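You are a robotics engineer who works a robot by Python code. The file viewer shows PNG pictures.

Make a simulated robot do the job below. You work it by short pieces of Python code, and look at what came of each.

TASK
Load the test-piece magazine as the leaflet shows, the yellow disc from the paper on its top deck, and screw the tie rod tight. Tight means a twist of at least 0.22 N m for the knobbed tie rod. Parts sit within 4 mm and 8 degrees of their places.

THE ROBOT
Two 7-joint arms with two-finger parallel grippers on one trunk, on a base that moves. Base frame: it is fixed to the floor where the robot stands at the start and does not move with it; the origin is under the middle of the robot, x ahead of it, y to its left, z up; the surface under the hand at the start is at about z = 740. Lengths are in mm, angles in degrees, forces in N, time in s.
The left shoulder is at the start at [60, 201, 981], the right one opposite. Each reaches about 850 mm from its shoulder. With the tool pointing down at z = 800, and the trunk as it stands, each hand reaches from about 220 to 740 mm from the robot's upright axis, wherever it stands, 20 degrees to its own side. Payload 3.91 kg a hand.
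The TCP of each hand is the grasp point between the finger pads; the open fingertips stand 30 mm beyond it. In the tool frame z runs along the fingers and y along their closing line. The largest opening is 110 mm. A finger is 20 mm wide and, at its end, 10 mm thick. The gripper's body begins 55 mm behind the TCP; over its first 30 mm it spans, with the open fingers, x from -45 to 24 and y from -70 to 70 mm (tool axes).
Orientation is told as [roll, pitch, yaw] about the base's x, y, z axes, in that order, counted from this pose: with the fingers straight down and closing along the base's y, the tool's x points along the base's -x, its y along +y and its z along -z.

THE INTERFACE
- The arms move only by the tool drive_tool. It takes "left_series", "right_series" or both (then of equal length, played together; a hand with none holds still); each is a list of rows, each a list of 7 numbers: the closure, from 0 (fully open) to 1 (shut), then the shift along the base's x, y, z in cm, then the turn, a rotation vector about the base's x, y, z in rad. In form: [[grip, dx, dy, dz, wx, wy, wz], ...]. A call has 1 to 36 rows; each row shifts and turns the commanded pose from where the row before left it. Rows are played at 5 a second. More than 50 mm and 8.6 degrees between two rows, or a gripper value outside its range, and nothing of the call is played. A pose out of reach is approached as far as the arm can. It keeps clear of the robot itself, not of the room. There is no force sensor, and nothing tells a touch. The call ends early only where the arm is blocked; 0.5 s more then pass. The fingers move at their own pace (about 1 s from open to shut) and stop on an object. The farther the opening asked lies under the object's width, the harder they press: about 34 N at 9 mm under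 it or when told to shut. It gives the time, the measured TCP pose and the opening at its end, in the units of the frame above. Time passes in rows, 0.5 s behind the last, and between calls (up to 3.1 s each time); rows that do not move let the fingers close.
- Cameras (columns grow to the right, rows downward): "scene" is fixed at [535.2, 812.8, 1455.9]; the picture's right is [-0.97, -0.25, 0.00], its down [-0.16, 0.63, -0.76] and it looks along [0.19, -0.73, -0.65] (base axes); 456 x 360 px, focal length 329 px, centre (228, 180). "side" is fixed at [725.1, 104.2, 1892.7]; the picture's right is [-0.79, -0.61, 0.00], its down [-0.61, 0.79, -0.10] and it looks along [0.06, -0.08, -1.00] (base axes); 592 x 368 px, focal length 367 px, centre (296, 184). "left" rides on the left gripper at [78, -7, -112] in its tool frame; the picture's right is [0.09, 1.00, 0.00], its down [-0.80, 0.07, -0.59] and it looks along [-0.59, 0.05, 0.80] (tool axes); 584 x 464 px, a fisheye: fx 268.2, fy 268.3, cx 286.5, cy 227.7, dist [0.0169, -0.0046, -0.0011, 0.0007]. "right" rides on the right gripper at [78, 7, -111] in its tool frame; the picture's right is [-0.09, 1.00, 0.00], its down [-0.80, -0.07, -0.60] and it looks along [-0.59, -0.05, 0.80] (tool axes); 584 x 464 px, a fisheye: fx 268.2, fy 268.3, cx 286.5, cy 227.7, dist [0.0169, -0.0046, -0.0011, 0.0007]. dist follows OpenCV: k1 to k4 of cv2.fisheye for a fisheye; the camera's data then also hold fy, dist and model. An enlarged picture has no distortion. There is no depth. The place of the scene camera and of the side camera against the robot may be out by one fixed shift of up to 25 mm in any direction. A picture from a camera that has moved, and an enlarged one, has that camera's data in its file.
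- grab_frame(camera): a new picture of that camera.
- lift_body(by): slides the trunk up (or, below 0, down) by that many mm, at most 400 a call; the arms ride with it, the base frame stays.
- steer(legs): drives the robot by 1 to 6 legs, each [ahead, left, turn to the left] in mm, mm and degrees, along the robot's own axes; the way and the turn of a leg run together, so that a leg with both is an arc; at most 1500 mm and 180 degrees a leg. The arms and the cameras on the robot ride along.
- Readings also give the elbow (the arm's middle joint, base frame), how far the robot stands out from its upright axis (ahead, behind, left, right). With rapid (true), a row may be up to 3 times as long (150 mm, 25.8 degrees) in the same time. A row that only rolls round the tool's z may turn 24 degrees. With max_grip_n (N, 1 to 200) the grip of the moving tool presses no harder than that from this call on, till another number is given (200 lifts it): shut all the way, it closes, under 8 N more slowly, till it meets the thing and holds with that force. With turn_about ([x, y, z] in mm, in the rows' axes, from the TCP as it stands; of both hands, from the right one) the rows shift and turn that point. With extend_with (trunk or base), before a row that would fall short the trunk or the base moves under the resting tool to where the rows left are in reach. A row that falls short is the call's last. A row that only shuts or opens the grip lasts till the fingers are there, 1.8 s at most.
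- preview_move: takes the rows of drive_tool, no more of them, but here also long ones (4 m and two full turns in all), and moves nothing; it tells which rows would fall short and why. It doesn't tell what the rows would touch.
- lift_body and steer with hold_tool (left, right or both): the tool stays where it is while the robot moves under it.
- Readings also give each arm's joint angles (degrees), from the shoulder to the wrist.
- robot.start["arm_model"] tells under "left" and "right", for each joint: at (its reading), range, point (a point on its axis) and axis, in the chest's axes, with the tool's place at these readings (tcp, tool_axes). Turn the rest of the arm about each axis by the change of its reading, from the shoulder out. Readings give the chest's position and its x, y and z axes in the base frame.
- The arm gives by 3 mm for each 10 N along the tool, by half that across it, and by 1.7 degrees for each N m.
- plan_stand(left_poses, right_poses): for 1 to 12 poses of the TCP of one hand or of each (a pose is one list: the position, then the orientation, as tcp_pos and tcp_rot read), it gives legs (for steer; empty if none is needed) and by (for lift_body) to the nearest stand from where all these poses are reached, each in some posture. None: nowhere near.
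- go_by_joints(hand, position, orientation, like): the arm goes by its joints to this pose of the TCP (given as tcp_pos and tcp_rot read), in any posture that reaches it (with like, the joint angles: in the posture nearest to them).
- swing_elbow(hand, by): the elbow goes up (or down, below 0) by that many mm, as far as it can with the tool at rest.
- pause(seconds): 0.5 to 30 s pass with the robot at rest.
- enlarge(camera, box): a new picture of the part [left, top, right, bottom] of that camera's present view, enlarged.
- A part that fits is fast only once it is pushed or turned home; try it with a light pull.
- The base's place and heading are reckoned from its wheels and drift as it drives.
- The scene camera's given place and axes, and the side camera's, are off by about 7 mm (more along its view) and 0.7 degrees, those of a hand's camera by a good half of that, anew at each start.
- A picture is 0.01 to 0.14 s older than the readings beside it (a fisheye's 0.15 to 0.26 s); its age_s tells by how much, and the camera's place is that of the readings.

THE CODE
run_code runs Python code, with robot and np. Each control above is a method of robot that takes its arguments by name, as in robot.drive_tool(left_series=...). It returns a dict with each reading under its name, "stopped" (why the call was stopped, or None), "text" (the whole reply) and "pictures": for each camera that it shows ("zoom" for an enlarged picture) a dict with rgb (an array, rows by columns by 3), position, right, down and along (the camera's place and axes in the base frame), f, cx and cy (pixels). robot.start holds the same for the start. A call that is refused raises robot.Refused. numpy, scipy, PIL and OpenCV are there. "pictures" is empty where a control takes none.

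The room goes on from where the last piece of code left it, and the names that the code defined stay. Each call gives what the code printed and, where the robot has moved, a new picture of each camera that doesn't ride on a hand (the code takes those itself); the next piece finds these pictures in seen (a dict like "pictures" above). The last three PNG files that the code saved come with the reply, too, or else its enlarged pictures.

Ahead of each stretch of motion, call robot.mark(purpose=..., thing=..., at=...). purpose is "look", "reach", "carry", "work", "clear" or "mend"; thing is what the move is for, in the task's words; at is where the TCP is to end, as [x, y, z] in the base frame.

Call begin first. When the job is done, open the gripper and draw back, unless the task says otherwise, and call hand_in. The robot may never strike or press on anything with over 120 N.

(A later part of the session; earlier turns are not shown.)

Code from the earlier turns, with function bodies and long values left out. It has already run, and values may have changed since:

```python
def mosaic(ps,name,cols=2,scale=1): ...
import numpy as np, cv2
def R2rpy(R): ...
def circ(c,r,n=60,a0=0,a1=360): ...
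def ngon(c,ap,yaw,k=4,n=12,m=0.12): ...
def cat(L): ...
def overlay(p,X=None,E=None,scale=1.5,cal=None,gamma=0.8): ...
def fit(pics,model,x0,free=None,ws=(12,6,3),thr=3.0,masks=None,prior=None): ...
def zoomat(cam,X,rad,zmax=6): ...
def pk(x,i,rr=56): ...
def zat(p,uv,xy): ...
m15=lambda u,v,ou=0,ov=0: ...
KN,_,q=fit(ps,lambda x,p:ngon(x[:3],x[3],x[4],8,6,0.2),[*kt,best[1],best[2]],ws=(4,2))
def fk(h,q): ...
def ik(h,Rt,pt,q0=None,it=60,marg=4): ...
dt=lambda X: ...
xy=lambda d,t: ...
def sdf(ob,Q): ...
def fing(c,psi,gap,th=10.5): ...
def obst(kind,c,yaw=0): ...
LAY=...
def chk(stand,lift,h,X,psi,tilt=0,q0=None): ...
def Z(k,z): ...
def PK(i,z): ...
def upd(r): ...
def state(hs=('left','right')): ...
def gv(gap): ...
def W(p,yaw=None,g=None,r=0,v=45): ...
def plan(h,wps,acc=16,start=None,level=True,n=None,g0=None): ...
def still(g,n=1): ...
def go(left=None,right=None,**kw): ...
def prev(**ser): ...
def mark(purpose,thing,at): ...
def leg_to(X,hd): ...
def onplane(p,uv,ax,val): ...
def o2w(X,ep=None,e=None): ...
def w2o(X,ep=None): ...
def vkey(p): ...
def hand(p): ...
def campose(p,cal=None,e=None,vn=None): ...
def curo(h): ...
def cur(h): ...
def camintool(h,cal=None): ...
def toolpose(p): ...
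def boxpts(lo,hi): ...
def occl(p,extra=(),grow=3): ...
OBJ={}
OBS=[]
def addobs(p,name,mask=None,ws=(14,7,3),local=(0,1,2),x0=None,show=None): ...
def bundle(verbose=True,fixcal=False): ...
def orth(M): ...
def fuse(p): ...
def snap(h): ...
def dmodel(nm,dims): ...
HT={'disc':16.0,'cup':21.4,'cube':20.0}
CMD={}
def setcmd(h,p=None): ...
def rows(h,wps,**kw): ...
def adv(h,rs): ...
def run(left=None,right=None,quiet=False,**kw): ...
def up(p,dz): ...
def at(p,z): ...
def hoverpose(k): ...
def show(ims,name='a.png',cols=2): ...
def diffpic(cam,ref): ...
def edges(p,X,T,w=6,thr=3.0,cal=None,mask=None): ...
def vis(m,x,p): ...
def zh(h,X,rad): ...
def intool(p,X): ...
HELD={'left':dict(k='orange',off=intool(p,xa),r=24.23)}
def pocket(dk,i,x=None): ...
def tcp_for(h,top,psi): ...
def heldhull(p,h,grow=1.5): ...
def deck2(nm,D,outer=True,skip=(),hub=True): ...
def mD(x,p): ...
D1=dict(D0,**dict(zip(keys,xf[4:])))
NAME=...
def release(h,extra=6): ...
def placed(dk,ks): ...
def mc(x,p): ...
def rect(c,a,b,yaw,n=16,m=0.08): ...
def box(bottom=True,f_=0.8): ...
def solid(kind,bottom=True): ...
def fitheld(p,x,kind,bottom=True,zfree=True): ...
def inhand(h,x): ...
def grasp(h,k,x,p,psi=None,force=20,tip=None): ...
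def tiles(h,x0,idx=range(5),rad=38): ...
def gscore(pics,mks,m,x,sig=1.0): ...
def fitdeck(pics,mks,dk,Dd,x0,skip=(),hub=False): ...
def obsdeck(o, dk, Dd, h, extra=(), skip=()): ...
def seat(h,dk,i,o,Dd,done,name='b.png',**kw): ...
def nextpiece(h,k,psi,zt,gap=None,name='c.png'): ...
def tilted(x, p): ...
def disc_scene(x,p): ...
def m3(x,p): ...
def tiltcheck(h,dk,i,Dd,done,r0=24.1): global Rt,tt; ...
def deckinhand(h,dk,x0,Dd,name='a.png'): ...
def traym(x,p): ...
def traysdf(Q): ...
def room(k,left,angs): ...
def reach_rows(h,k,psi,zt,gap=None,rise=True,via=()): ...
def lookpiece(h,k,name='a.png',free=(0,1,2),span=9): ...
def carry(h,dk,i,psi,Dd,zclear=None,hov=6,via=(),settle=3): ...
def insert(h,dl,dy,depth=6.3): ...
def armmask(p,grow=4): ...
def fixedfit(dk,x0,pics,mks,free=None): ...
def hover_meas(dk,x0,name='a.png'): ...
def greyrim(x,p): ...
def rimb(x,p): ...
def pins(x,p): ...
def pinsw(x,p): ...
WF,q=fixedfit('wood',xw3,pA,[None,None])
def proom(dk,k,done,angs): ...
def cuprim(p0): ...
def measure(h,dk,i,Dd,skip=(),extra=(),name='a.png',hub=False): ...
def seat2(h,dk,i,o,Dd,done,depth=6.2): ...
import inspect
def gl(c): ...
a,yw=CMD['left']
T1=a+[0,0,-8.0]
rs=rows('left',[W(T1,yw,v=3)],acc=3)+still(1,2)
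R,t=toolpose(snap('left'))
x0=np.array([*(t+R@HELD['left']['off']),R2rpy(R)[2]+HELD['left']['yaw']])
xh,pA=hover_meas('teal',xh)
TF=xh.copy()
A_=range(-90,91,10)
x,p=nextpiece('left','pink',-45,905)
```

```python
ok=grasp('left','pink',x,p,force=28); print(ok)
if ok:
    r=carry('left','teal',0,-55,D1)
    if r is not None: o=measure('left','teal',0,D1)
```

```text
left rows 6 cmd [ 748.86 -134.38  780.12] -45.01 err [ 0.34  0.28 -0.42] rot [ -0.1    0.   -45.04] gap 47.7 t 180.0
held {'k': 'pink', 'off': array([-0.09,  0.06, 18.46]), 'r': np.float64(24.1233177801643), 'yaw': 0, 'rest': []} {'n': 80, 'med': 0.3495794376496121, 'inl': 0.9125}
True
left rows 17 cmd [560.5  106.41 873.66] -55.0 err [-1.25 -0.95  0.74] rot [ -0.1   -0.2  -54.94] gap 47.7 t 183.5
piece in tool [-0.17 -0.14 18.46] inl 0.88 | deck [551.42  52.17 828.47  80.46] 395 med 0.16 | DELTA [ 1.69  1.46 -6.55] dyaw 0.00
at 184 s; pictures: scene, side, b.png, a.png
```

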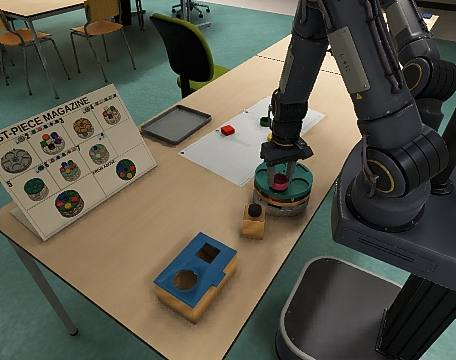

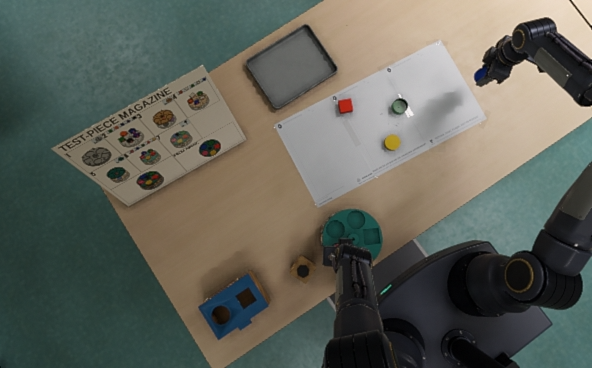

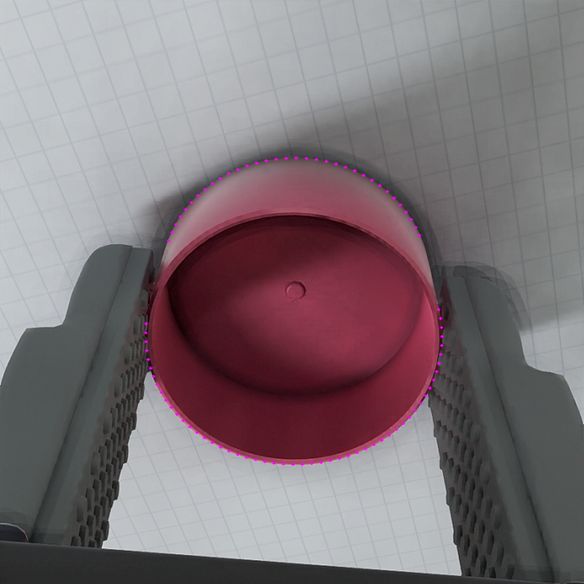

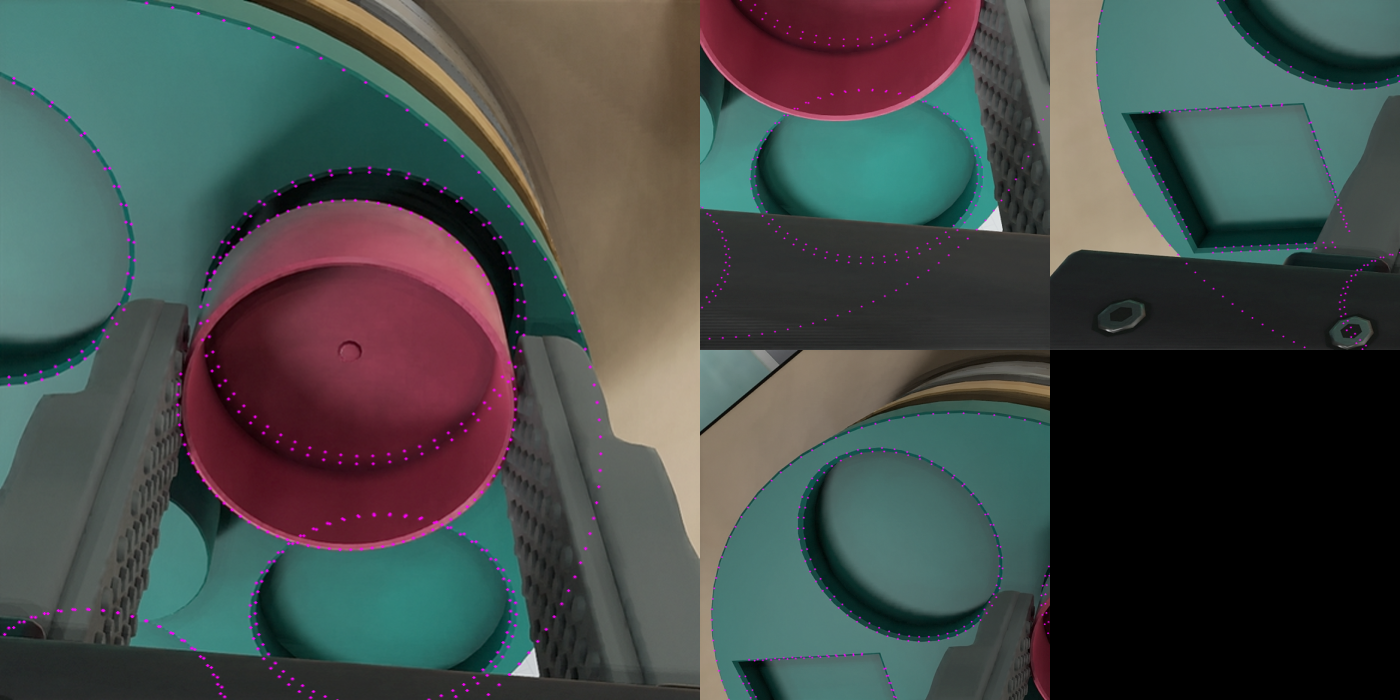

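```python
ok,o2=seat2('left','teal',0,o,D1,[])
```

```text
left rows 7 cmd [561.85 107.58 860.91] -55.0 err [-1.4  -1.71  1.39] rot [ -0.1   -0.2  -54.94] gap 47.7 t 185.0
piece in tool [ 1.02 -0.2  18.46] inl 0.79 | deck [552.07  51.77 828.45  80.41] 346 med 0.16 | DELTA [ 1.07 -0.52  5.98] dyaw 0.00
NOT SEATED
at 185 s; pictures: scene, side, b.png
```

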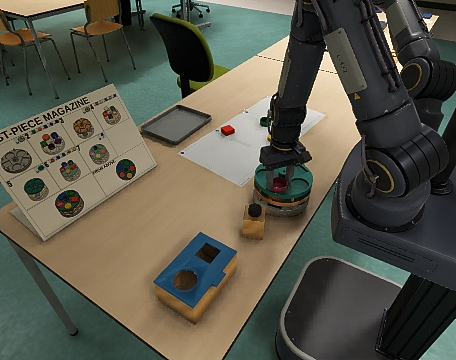

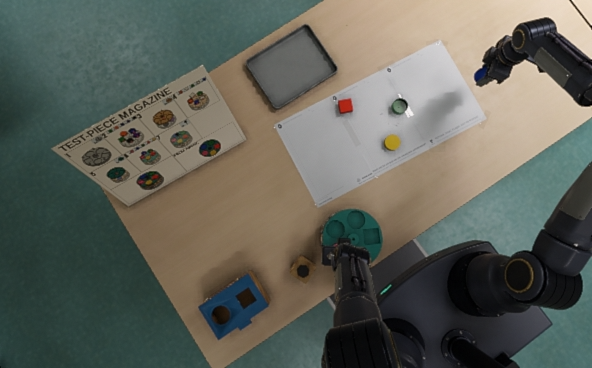

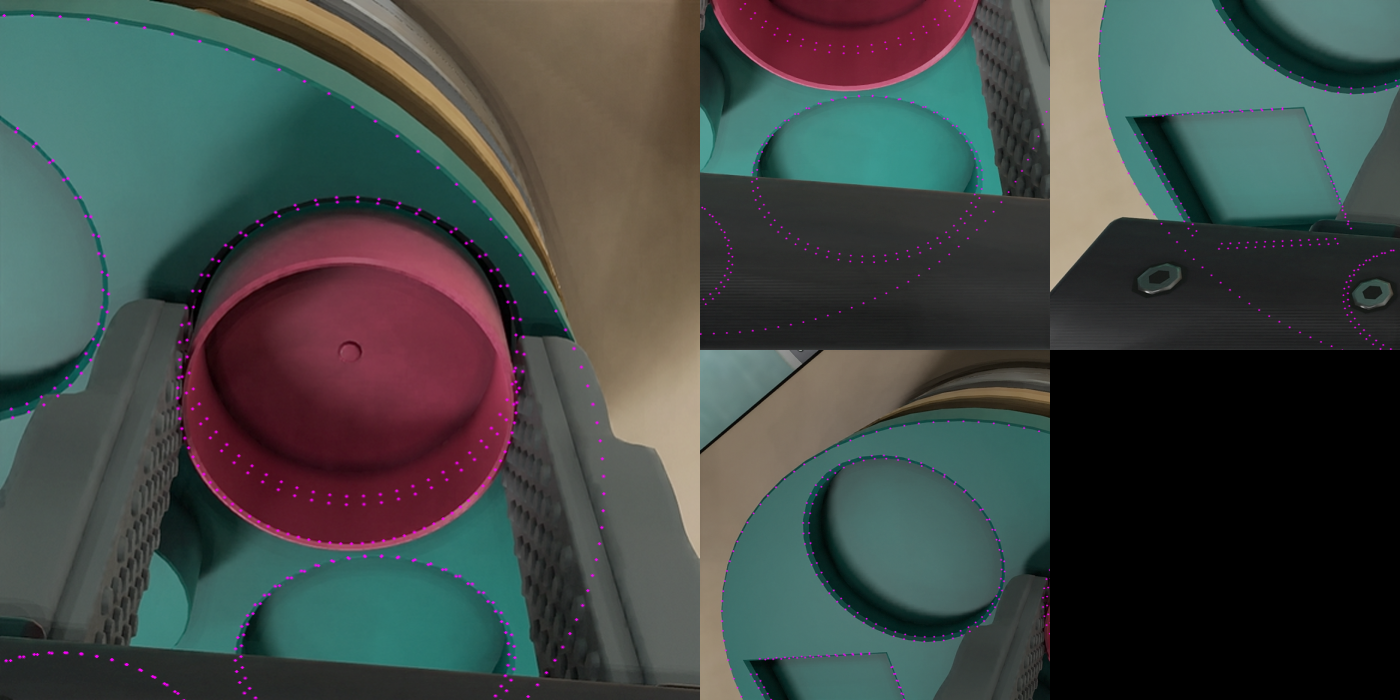

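```python
r=release('left',5); HELD['left']=None; setcmd('left'); state()
print('KN',KN)
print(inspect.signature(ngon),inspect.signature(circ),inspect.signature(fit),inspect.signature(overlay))
f=snap('left'); K0=np.array([608.4,208.9,831.])
ps=[zoomat('side',up(K0,-20),55),zoomat('scene',up(K0,-30),65)]
try: ps.append(zh('left',up(K0,-20),55))
except Exception as e: print(e)
km=lambda x,p: cat([ngon(x[:3],x[4],x[3],8,8)])
mosaic([overlay(p_,km([*K0,3.75,17.15],p_)[0],None,1.2) for p_ in ps]+[overlay(f,None,None,1.2)],'a.png',2)
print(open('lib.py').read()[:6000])
```

```text
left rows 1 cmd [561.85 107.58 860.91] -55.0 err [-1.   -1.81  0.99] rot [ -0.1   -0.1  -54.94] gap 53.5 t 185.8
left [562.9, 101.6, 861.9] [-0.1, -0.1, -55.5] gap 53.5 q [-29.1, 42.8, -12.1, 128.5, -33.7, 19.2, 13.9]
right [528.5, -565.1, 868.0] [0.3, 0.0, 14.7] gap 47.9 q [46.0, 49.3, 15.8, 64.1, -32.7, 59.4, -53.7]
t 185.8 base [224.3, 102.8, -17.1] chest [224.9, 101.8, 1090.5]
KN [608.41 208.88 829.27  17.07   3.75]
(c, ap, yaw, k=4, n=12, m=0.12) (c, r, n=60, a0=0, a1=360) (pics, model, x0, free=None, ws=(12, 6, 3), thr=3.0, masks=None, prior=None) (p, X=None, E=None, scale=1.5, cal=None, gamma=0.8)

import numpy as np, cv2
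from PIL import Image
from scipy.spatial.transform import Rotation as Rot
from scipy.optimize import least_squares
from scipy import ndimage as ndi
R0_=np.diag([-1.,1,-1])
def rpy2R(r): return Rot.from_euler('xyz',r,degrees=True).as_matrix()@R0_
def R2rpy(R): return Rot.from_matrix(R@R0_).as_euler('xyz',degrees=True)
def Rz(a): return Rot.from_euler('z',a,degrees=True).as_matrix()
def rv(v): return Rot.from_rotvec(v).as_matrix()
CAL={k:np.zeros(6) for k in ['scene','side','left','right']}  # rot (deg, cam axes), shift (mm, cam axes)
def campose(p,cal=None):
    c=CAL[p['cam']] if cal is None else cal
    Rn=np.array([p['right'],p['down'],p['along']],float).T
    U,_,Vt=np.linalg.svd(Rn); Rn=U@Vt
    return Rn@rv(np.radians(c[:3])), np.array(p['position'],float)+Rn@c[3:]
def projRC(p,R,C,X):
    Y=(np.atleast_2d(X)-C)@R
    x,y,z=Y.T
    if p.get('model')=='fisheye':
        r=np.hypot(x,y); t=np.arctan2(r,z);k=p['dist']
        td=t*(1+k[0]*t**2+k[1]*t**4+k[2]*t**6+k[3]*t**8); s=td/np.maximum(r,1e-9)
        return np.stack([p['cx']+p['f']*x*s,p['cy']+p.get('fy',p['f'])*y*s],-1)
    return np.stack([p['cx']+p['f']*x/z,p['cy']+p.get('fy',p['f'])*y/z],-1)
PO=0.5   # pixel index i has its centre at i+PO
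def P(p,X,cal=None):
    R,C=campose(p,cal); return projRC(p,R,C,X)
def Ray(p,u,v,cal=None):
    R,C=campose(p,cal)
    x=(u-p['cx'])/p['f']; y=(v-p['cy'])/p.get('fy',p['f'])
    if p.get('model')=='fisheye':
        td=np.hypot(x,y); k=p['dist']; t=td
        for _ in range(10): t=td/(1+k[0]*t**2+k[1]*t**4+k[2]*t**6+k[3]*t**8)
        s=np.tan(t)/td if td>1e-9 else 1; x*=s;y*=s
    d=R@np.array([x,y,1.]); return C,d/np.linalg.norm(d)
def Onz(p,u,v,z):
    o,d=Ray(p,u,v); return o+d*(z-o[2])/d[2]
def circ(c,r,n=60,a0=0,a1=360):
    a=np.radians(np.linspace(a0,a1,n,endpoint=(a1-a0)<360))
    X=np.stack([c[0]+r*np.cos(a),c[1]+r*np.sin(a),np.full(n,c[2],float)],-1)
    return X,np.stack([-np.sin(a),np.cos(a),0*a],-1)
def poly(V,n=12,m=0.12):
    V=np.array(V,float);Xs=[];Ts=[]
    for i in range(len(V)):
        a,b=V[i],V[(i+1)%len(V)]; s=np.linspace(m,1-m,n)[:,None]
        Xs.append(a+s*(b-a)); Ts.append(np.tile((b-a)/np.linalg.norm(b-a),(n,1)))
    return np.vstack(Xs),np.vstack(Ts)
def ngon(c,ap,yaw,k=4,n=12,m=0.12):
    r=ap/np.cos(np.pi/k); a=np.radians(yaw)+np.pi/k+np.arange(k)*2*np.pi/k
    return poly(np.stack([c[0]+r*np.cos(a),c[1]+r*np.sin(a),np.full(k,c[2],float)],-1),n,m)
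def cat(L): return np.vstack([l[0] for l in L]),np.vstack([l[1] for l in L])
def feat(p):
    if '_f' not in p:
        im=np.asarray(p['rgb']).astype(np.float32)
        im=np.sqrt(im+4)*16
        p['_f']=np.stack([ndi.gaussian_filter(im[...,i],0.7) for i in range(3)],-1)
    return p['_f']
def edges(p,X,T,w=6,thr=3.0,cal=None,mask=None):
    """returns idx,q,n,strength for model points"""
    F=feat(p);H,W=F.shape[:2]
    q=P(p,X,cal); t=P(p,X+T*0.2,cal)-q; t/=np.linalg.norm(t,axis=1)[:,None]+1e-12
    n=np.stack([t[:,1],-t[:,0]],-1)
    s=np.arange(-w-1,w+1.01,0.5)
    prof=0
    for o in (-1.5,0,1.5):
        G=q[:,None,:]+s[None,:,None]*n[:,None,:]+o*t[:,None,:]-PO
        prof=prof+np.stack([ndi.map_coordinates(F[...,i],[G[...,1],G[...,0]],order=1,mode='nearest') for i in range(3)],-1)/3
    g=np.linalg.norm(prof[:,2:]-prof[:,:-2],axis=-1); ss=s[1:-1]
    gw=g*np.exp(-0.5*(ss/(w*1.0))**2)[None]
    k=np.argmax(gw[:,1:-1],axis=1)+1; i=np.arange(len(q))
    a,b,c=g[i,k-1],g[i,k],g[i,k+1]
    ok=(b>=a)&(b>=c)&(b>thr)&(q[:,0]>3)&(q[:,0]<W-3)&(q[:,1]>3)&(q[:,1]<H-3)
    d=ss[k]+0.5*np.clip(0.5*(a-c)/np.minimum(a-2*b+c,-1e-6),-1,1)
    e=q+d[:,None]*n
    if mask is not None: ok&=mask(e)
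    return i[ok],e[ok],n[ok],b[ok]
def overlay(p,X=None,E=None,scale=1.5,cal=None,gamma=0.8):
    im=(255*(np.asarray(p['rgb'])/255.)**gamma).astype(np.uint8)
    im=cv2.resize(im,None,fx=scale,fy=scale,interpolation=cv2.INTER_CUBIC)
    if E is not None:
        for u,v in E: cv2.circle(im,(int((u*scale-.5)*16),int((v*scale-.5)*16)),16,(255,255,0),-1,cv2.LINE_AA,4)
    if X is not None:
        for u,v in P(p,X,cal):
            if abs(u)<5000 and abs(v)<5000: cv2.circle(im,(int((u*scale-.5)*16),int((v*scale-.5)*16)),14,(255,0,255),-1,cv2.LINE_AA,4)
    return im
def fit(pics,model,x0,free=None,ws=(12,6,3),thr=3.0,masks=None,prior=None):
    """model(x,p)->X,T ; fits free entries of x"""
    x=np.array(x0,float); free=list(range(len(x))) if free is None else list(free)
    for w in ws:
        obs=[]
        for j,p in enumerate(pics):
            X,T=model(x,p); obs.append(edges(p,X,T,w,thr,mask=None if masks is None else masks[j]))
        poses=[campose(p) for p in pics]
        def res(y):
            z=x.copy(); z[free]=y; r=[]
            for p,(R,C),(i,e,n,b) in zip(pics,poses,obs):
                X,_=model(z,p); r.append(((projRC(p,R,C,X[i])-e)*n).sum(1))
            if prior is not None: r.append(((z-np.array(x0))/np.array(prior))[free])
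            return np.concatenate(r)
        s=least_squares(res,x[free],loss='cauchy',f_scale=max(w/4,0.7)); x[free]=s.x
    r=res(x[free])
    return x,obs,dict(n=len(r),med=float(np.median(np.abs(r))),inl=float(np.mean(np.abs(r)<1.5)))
at 186 s; pictures: scene, side, a.png
```

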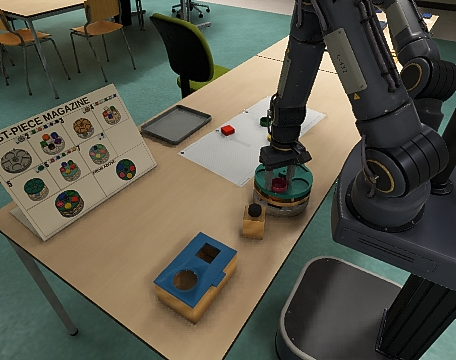

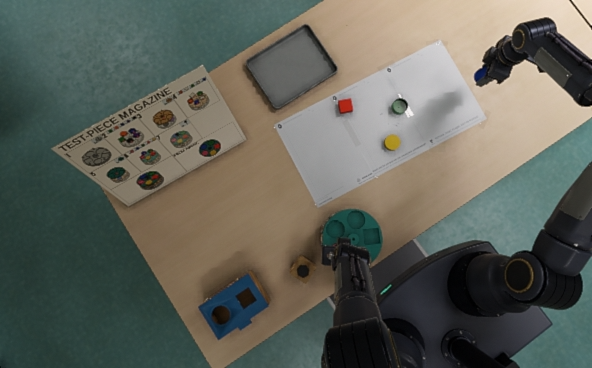

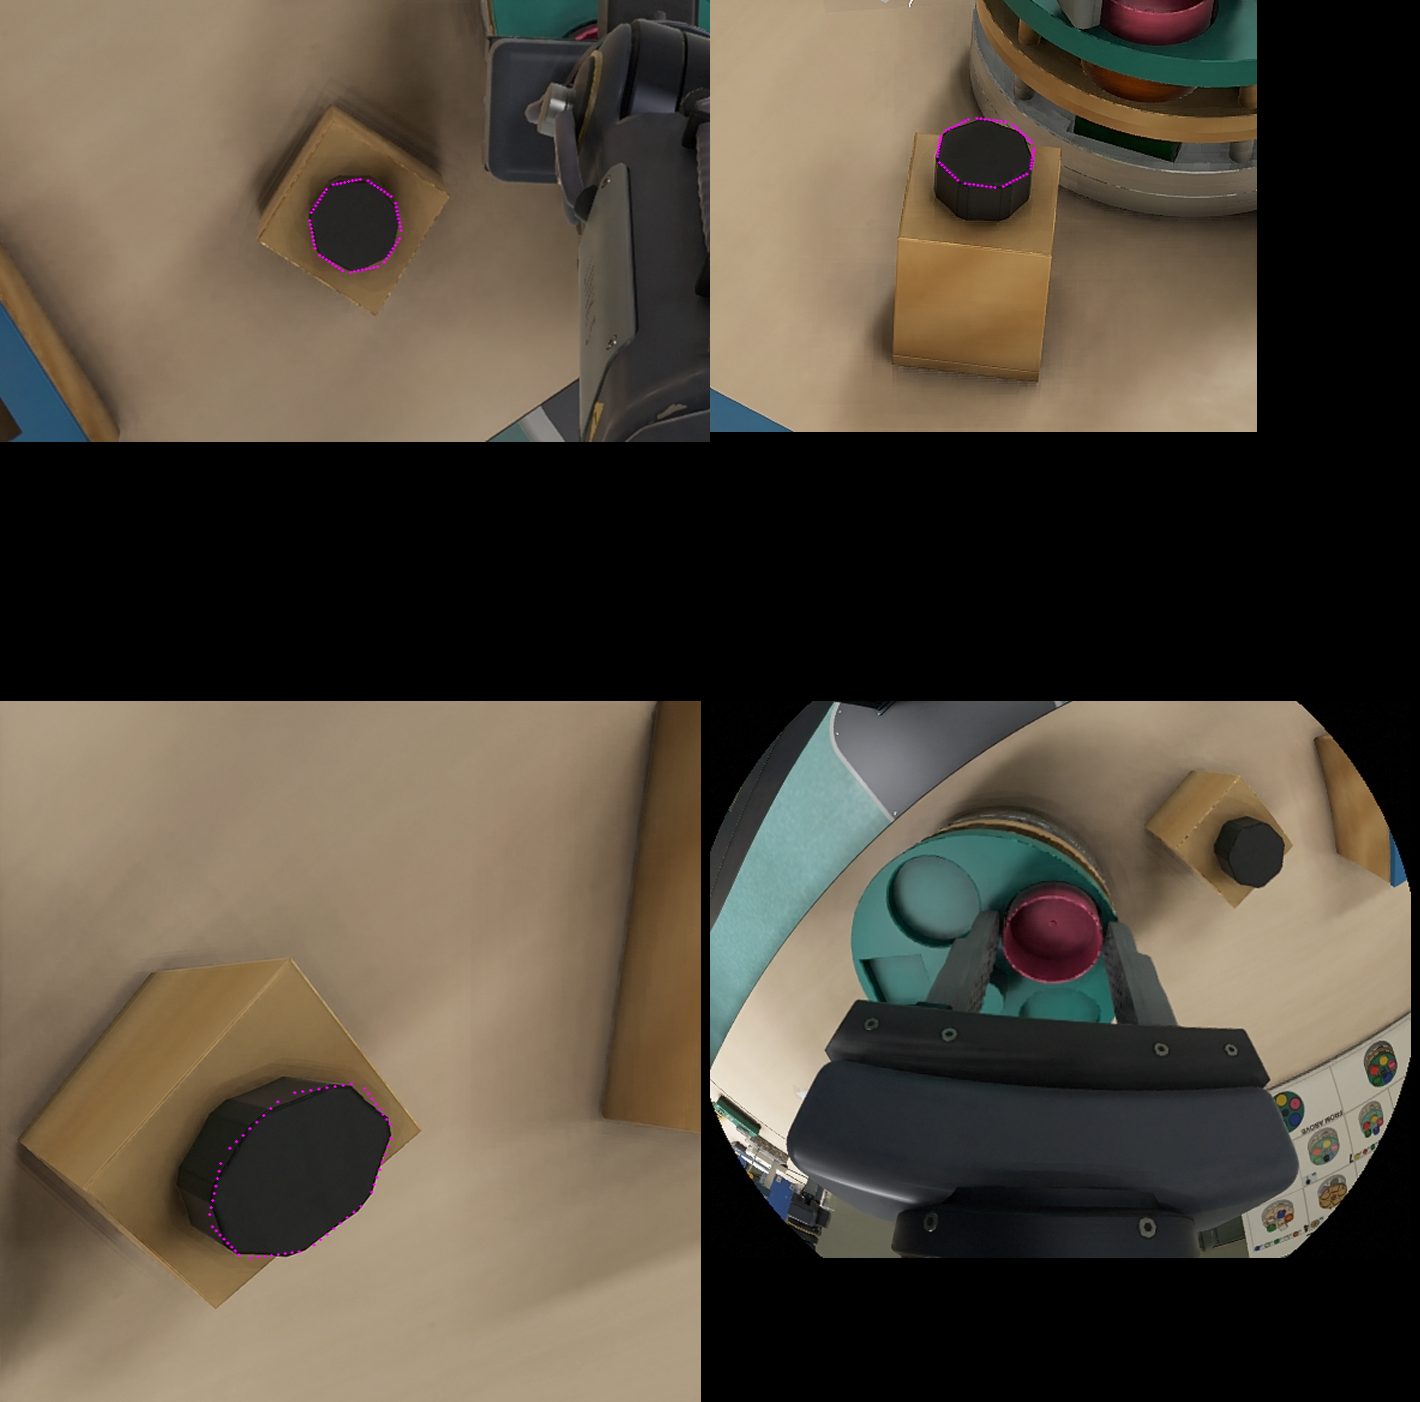

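```python
ps=[zoomat('side',up(K0,-5),28),zoomat('scene',up(K0,-10),28),zh('left',up(K0,-8),30)]
mosaic([overlay(p_,None,None,1.2,gamma=0.45) for p_ in ps],'a.png',3)
for k_ in (8,9,10,12):
    best=None
    for y0 in np.arange(0,360/k_,360/k_/6):
        km=lambda x,p: cat([ngon(x[:3],x[4],x[3],k_,8)])
        x,_,q=fit(ps,km,[*K0,y0,17.2],ws=(10,6,3),thr=1.5)
        if best is None or q['inl']*q['n']>best[1]['inl']*best[1]['n']: best=(x,q)
    print(k_,best)
```

```text
8 (array([609.1 , 209.33, 830.52,  29.52,  17.27]), {'n': 149, 'med': 0.7797549920097927, 'inl': 0.825503355704698})
9 (array([608.93, 208.91, 830.46,  34.2 ,  17.08]), {'n': 161, 'med': 0.736737028573765, 'inl': 0.8074534161490683})
10 (array([608.68, 209.11, 830.61,   3.04,  17.1 ]), {'n': 193, 'med': 0.8170561447073719, 'inl': 0.7668393782383419})
12 (array([608.85, 209.  , 830.34,  19.01,  17.07]), {'n': 222, 'med': 0.827599521691835, 'inl': 0.8198198198198198})
at 186 s; pictures: none, as the robot has not moved
```

View /workdir/runs/start0/a.png

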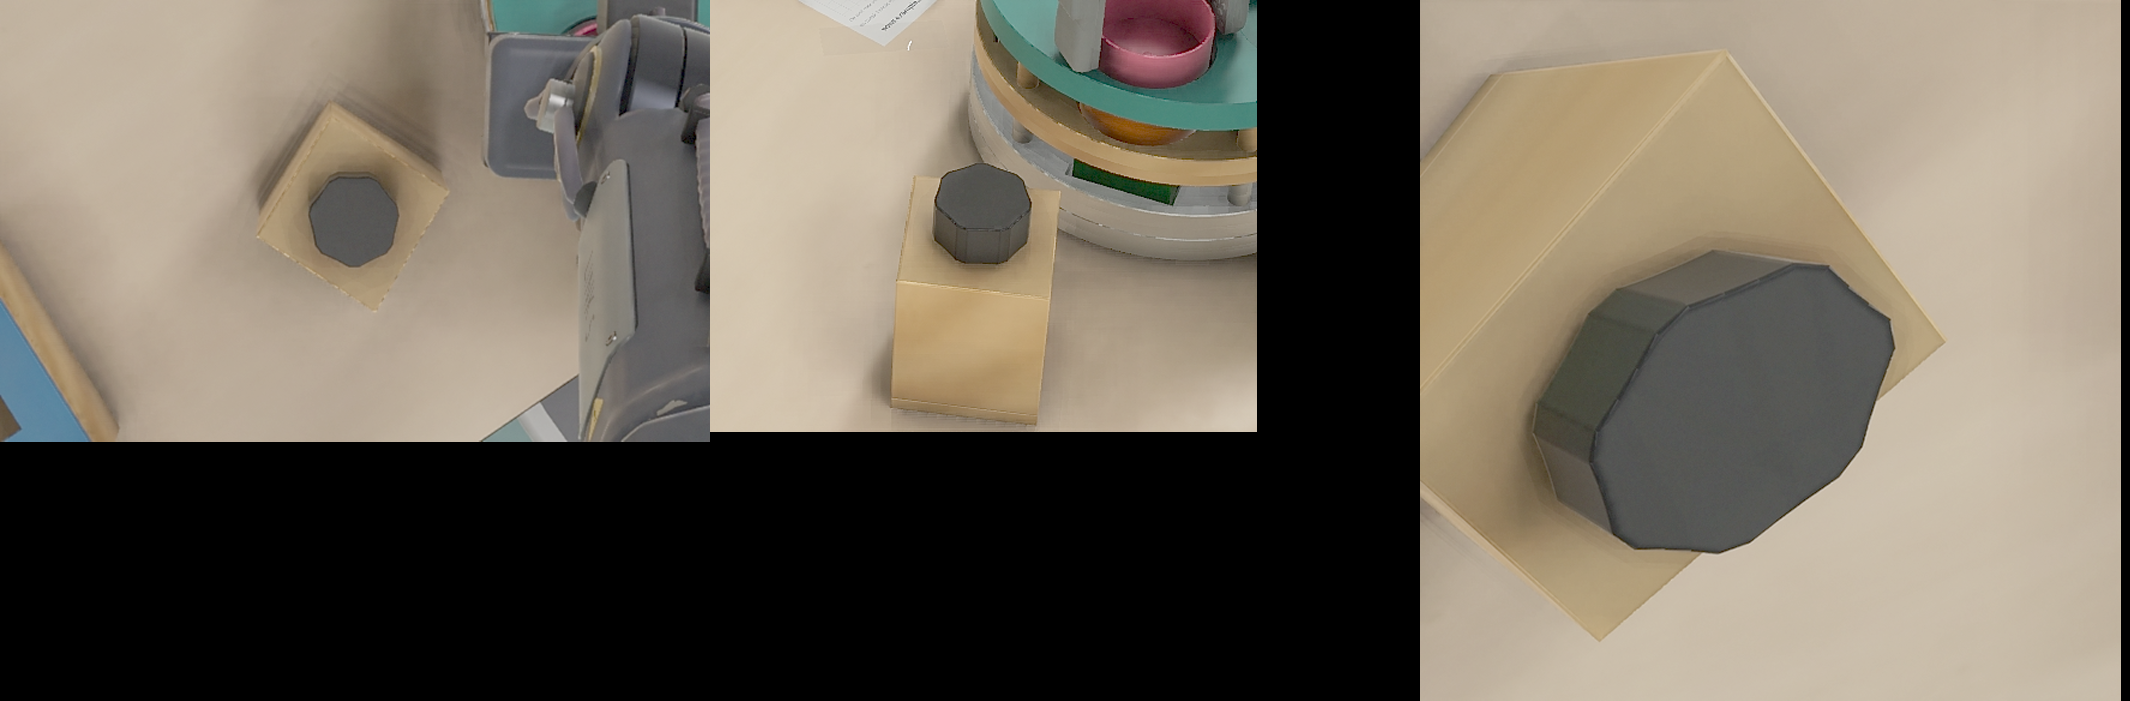

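```python
def knobV(x):
    # x: cx,cy,ztop,yaw(long-flat normal),Rv,half-angle of short flat
    a=np.radians(np.array([[x[3]+360/7*(i+.5)-x[5],x[3]+360/7*(i+.5)+x[5]] for i in range(7)]).ravel())
    return np.stack([x[0]+x[4]*np.cos(a),x[1]+x[4]*np.sin(a),np.full(14,x[2])],-1)
def knobm(x,p):
    V=knobV(x); Xs=[];Ts=[]
    for i in range(14):
        a,b=V[i],V[(i+1)%14]; s=np.linspace(.25,.75,3)[:,None] if i%2==0 else np.linspace(.12,.88,8)[:,None]
        Xs.append(a+s*(b-a)); Ts.append(np.tile((b-a)/np.linalg.norm(b-a),(len(s),1)))
    return np.vstack(Xs),np.vstack(Ts)
res_=[]
for y0 in np.arange(0,51,6):
    x,_,q=fit(ps,knobm,[608.8,209,830.5,y0,18,7],ws=(10,6,3),thr=1.5); res_.append((q['inl']*q['n'],x,q))
res_.sort(key=lambda t:-t[0]); 
for t_ in res_[:3]: print(t_)
KB=res_[0][1]
print('long apothem',KB[4]*np.cos(np.radians(180/7-KB[5])),'short',KB[4]*np.cos(np.radians(KB[5])))
mosaic([overlay(p_,knobm(KB,p_)[0],None,1.2,gamma=0.5) for p_ in ps],'c.png',3)
for hh in ('left','right'): print(hh,[(j['range']) for j in (robot.start['arm_model'][hh]['joints'] if 'joints' in robot.start['arm_model'][hh] else [])] or robot.start['arm_model'][hh])
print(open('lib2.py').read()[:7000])
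```

```text
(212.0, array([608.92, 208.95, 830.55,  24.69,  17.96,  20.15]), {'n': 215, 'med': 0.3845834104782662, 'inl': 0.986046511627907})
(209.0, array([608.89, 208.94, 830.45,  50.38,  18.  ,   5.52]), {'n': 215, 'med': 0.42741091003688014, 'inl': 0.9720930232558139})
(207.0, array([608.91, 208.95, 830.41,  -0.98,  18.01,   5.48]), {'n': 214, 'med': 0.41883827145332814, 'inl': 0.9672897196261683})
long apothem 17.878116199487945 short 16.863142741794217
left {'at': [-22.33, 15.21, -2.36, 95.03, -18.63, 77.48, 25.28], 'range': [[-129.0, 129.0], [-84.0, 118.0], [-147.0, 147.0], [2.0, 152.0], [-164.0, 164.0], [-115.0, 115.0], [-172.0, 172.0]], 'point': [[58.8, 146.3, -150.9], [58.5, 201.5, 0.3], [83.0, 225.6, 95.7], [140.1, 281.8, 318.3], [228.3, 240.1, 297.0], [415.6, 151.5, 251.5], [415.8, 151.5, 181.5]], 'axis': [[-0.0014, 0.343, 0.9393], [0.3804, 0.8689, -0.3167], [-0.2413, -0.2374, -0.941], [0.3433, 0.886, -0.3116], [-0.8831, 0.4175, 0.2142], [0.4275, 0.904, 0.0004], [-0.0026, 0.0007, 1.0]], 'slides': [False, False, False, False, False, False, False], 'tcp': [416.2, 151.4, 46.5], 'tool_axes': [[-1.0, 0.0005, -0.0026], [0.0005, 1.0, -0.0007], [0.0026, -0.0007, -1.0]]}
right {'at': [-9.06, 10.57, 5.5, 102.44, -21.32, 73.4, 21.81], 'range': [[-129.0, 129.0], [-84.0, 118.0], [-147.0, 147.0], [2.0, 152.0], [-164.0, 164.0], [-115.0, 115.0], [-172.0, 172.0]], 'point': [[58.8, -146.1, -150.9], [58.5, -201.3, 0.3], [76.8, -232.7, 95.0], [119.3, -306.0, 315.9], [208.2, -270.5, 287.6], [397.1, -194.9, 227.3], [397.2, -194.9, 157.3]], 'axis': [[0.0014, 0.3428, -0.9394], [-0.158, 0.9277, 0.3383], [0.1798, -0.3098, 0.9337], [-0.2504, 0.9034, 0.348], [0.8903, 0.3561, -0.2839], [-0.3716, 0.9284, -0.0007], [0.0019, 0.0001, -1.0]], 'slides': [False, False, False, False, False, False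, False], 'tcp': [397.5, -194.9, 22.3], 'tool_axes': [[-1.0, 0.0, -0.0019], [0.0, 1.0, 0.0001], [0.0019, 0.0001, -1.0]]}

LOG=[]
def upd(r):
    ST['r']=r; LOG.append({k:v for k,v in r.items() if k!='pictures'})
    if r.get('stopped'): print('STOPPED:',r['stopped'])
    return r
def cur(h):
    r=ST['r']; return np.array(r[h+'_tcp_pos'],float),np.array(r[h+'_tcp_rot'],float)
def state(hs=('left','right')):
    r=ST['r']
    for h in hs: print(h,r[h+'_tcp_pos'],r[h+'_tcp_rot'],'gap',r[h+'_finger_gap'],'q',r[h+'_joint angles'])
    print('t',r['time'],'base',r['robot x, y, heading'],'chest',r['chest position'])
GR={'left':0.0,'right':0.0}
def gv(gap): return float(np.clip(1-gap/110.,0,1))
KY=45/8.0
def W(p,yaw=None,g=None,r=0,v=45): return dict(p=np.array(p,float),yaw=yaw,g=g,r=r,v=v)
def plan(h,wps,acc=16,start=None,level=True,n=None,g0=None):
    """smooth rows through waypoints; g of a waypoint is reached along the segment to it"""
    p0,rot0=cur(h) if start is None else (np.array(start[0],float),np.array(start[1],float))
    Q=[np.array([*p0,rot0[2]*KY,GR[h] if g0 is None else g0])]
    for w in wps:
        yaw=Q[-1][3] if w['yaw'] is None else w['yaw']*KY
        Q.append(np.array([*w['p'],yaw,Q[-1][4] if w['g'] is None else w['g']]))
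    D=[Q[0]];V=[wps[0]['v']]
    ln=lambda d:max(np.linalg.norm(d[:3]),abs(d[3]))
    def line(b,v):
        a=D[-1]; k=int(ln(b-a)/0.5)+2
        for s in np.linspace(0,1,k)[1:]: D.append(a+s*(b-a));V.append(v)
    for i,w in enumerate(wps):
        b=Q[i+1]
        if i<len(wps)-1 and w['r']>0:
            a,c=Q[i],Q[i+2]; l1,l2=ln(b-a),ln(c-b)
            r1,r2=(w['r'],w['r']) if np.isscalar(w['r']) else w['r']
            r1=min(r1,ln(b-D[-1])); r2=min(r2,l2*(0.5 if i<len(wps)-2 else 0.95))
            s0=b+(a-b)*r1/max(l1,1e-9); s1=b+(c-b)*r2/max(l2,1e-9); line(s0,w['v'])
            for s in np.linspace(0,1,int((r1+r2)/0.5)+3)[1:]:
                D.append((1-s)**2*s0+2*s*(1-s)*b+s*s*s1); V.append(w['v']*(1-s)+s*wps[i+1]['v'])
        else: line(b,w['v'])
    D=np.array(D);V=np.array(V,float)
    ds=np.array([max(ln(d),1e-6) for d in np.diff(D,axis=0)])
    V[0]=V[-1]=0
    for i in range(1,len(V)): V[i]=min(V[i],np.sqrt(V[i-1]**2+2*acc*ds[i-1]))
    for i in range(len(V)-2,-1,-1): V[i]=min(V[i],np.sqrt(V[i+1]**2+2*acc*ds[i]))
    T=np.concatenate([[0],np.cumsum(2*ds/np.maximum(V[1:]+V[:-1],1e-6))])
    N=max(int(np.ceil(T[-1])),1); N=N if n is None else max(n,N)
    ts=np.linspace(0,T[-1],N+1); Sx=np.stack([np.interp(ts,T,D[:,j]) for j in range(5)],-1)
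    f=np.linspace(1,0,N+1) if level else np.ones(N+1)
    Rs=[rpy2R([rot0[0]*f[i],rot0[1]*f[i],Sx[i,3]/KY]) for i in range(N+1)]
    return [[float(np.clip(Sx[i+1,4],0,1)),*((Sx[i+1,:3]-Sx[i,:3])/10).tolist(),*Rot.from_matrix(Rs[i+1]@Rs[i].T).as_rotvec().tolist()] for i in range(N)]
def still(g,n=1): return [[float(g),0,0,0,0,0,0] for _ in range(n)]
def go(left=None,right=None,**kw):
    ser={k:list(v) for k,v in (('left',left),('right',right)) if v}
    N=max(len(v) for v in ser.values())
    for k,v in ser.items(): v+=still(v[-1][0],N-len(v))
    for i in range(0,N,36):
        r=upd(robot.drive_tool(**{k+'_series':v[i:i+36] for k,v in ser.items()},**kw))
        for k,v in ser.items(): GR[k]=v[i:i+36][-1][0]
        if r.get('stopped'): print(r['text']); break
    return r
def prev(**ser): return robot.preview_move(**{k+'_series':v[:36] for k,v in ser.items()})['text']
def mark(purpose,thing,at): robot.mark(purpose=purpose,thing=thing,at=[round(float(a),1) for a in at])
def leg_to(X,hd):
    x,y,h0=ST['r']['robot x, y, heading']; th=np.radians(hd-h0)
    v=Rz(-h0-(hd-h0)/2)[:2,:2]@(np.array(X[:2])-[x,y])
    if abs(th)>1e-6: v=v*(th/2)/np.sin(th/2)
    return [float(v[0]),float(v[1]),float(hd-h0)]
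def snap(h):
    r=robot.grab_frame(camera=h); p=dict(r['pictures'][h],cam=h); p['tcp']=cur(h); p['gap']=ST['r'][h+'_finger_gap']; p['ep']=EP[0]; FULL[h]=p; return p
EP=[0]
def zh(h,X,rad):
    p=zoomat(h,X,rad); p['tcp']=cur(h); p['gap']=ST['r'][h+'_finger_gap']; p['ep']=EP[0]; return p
at 186 s; pictures: none, as the robot has not moved
```

```python
setcmd('right'); a=CMD['left'][0]
LP=np.array([606,280,905.])
rl=rows('left',[W(at(a,912),r=(22,50)),W(LP,-14,gv(52))])
c=pk(OBJ['teal']['x'],1,D1['ring']); T_=tcp_for('right',up(c,6+HT['disc']),-12); a=CMD['right'][0]; zc_=T_[2]+34
rr=rows('right',[W(at(T_,zc_),-12,r=(45,14)),W(T_,v=14)])+still(1,3)
print(len(rl),len(rr),T_)
rl2=rl+still(rl[-1][0],len(rr)-len(rl))
pv=prev(left=rl2,right=rr); print(pv)
if 'every row' in pv:
    mark('carry',NAME['bdisc'],T_); r=run(left=rl2,right=rr)
    o=measure('right','teal',1,D1,extra=placed('teal',['pink']))
```

```text
9 21 [609.11  59.77 871.37]
every row is in reach
left rows 21 cmd [606. 280. 905.] -14.0 err [ 0.74  1.03 -1.  ] rot [ -0.5    0.   -14.04] gap 52.5 t 190.8
right rows 21 cmd [609.11  59.77 871.37] -12.0 err [-0.01 -0.53  0.83] rot [  0.1    0.1  -11.84] gap 47.9 t 190.8
piece in tool [ 3.42 -0.06 21.57] inl 0.99 | deck [551.38  49.98 827.47  80.28] 481 med 0.17 | DELTA [-0.45 -2.2  -6.88] dyaw 0.00
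at 191 s; pictures: scene, side, a.png
```

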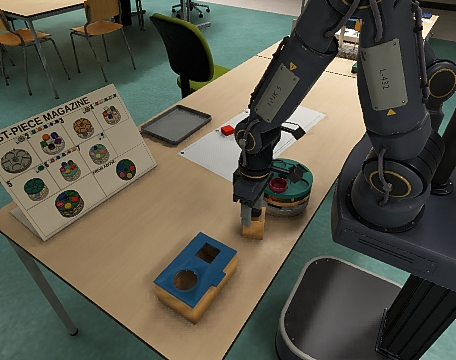

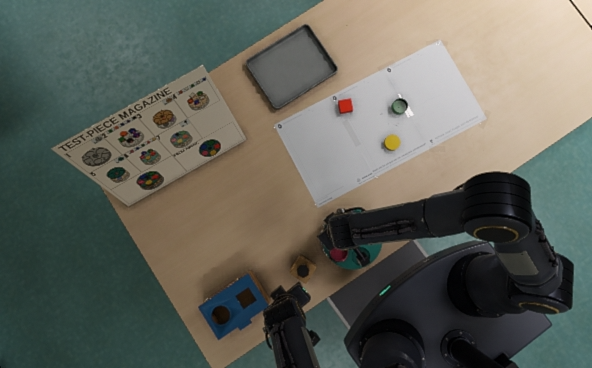

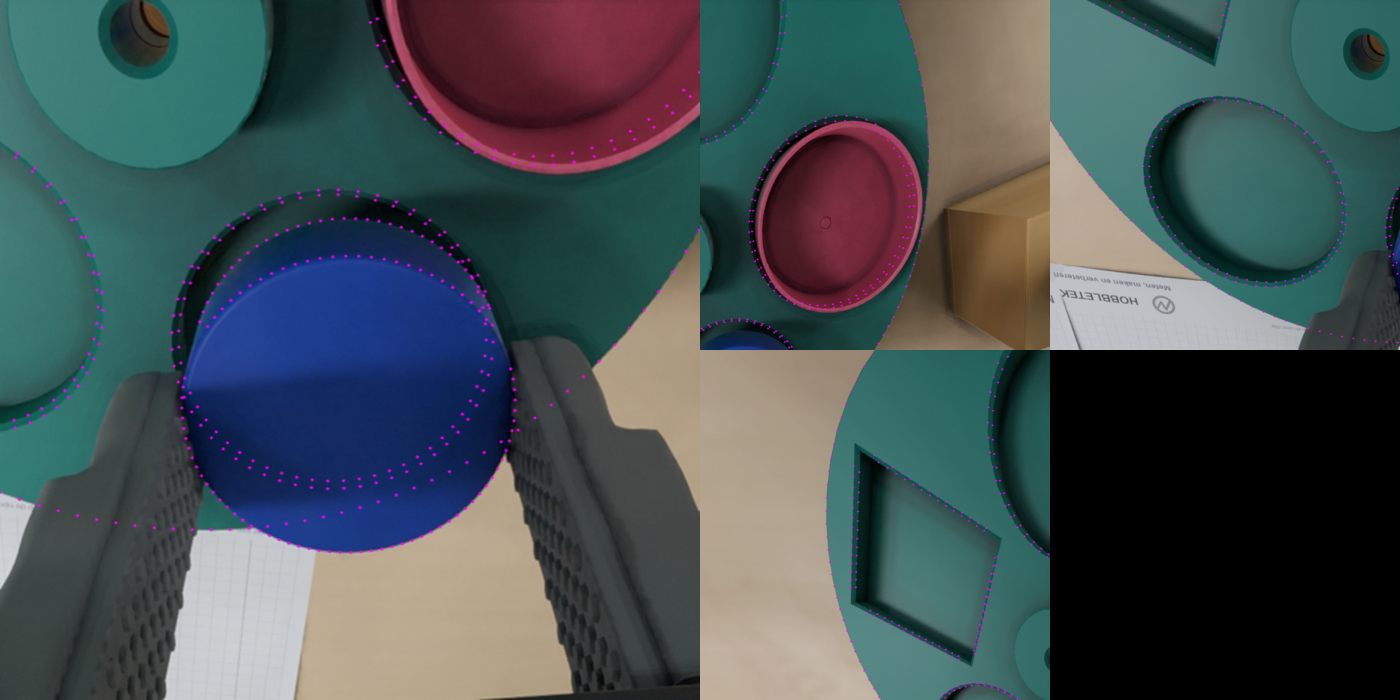

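```python
ok,o2=seat2('right','teal',1,o,D1,['pink'],depth=5.7)
```

```text
right rows 7 cmd [608.76  58.01 858.78] -12.0 err [-0.74 -0.18 -0.88] rot [  0.1    0.1  -11.84] gap 47.9 t 192.2
piece in tool [ 3.01  0.19 21.56] inl 0.87 | deck [551.53  52.69 827.43  79.01] 429 med 0.19 | DELTA [0.23 0.91 6.89] dyaw 0.00
SEATED
at 192 s; pictures: scene, side, b.png
```

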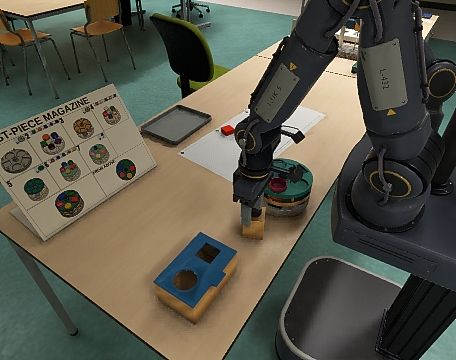

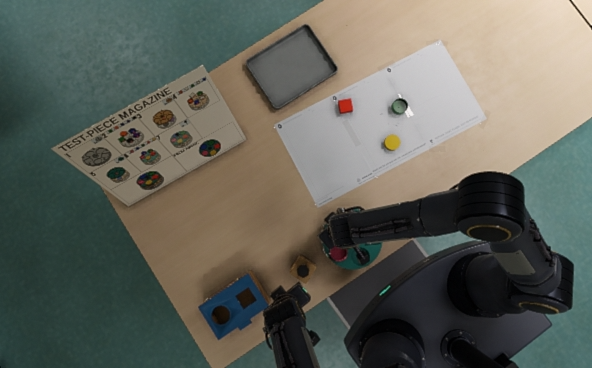

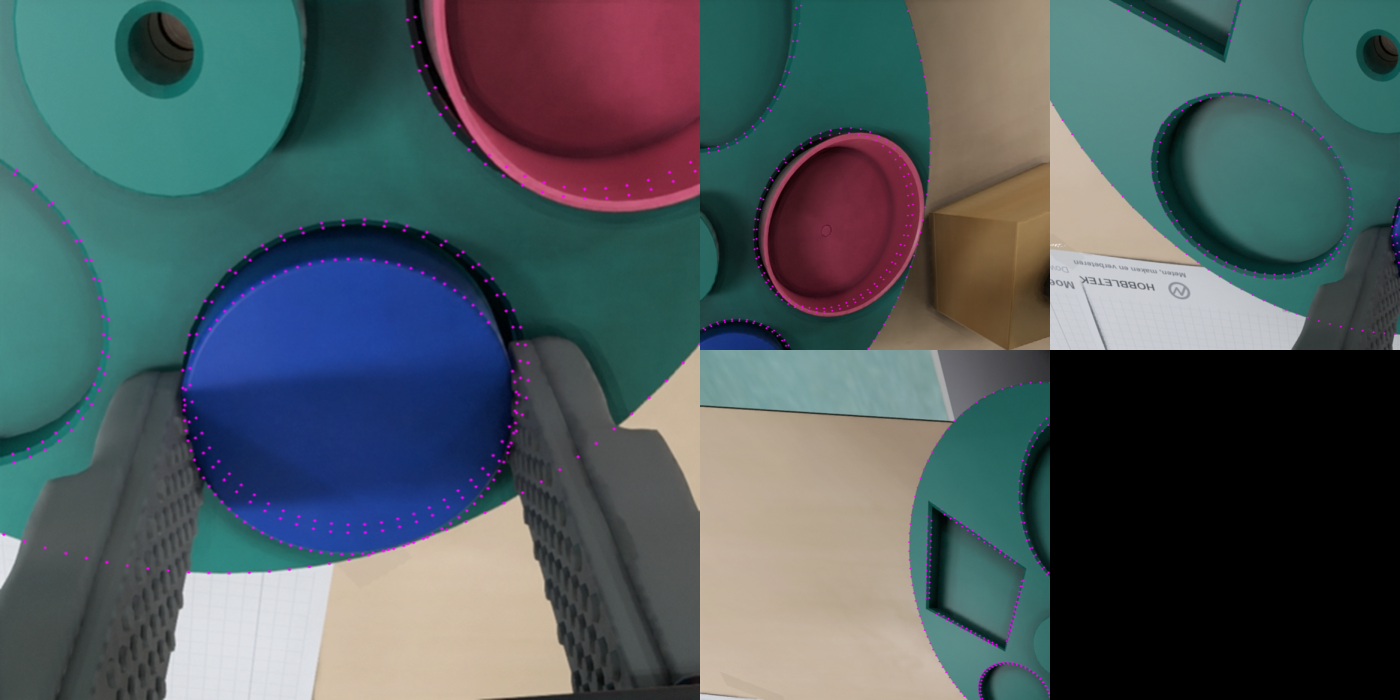

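```python
r=release('right',5); HELD['right']=None
x,p=nextpiece('right','gcup',50,910)
xh,pA=hover_meas('teal',TF); print('rel before',xh-TF); state()
```

```text
right rows 1 cmd [608.76  58.01 858.78] -12.0 err [-0.63 -1.08  0.72] rot [  0.1    0.2  -11.84] gap 53.9 t 193.2
right rows 18 cmd [ 668.79 -375.72  808.98] 50.0 err [ 1.15  1.44 -0.78] rot [ 0.2   0.   49.96] gap 63.9 t 197.5
gcup seen [ 668.88 -374.22  760.93   24.19    0.  ] was [ 668.79 -375.72  760.98   24.19    0.  ] {'n': 83, 'med': 0.16393851387068004, 'inl': 0.9759036144578314} in tool [-0.07  0.71 46.78]
teal [551.83  51.49 827.4   79.13] {'n': 540, 'med': 0.2382412674585695, 'inl': 1.0} rel. to grey [-0.19 -0.75 59.88 -1.73]
rel before [-0.22 -0.5  -0.4  -1.31]
left [608.1, 274.8, 905.4] [-0.3, 0.0, -14.6] gap 52.5 q [-6.0, 21.4, -23.3, 131.5, -25.5, 25.4, 9.9]
right [667.3, -379.5, 808.2] [0.2, 0.0, 49.4] gap 63.9 q [26.6, 60.2, 18.3, 71.7, -45.9, 52.7, -54.8]
t 197.5 base [224.3, 102.8, -17.1] chest [226.0, 103.4, 1091.6]
at 198 s; pictures: scene, side, c.png, a.png
```

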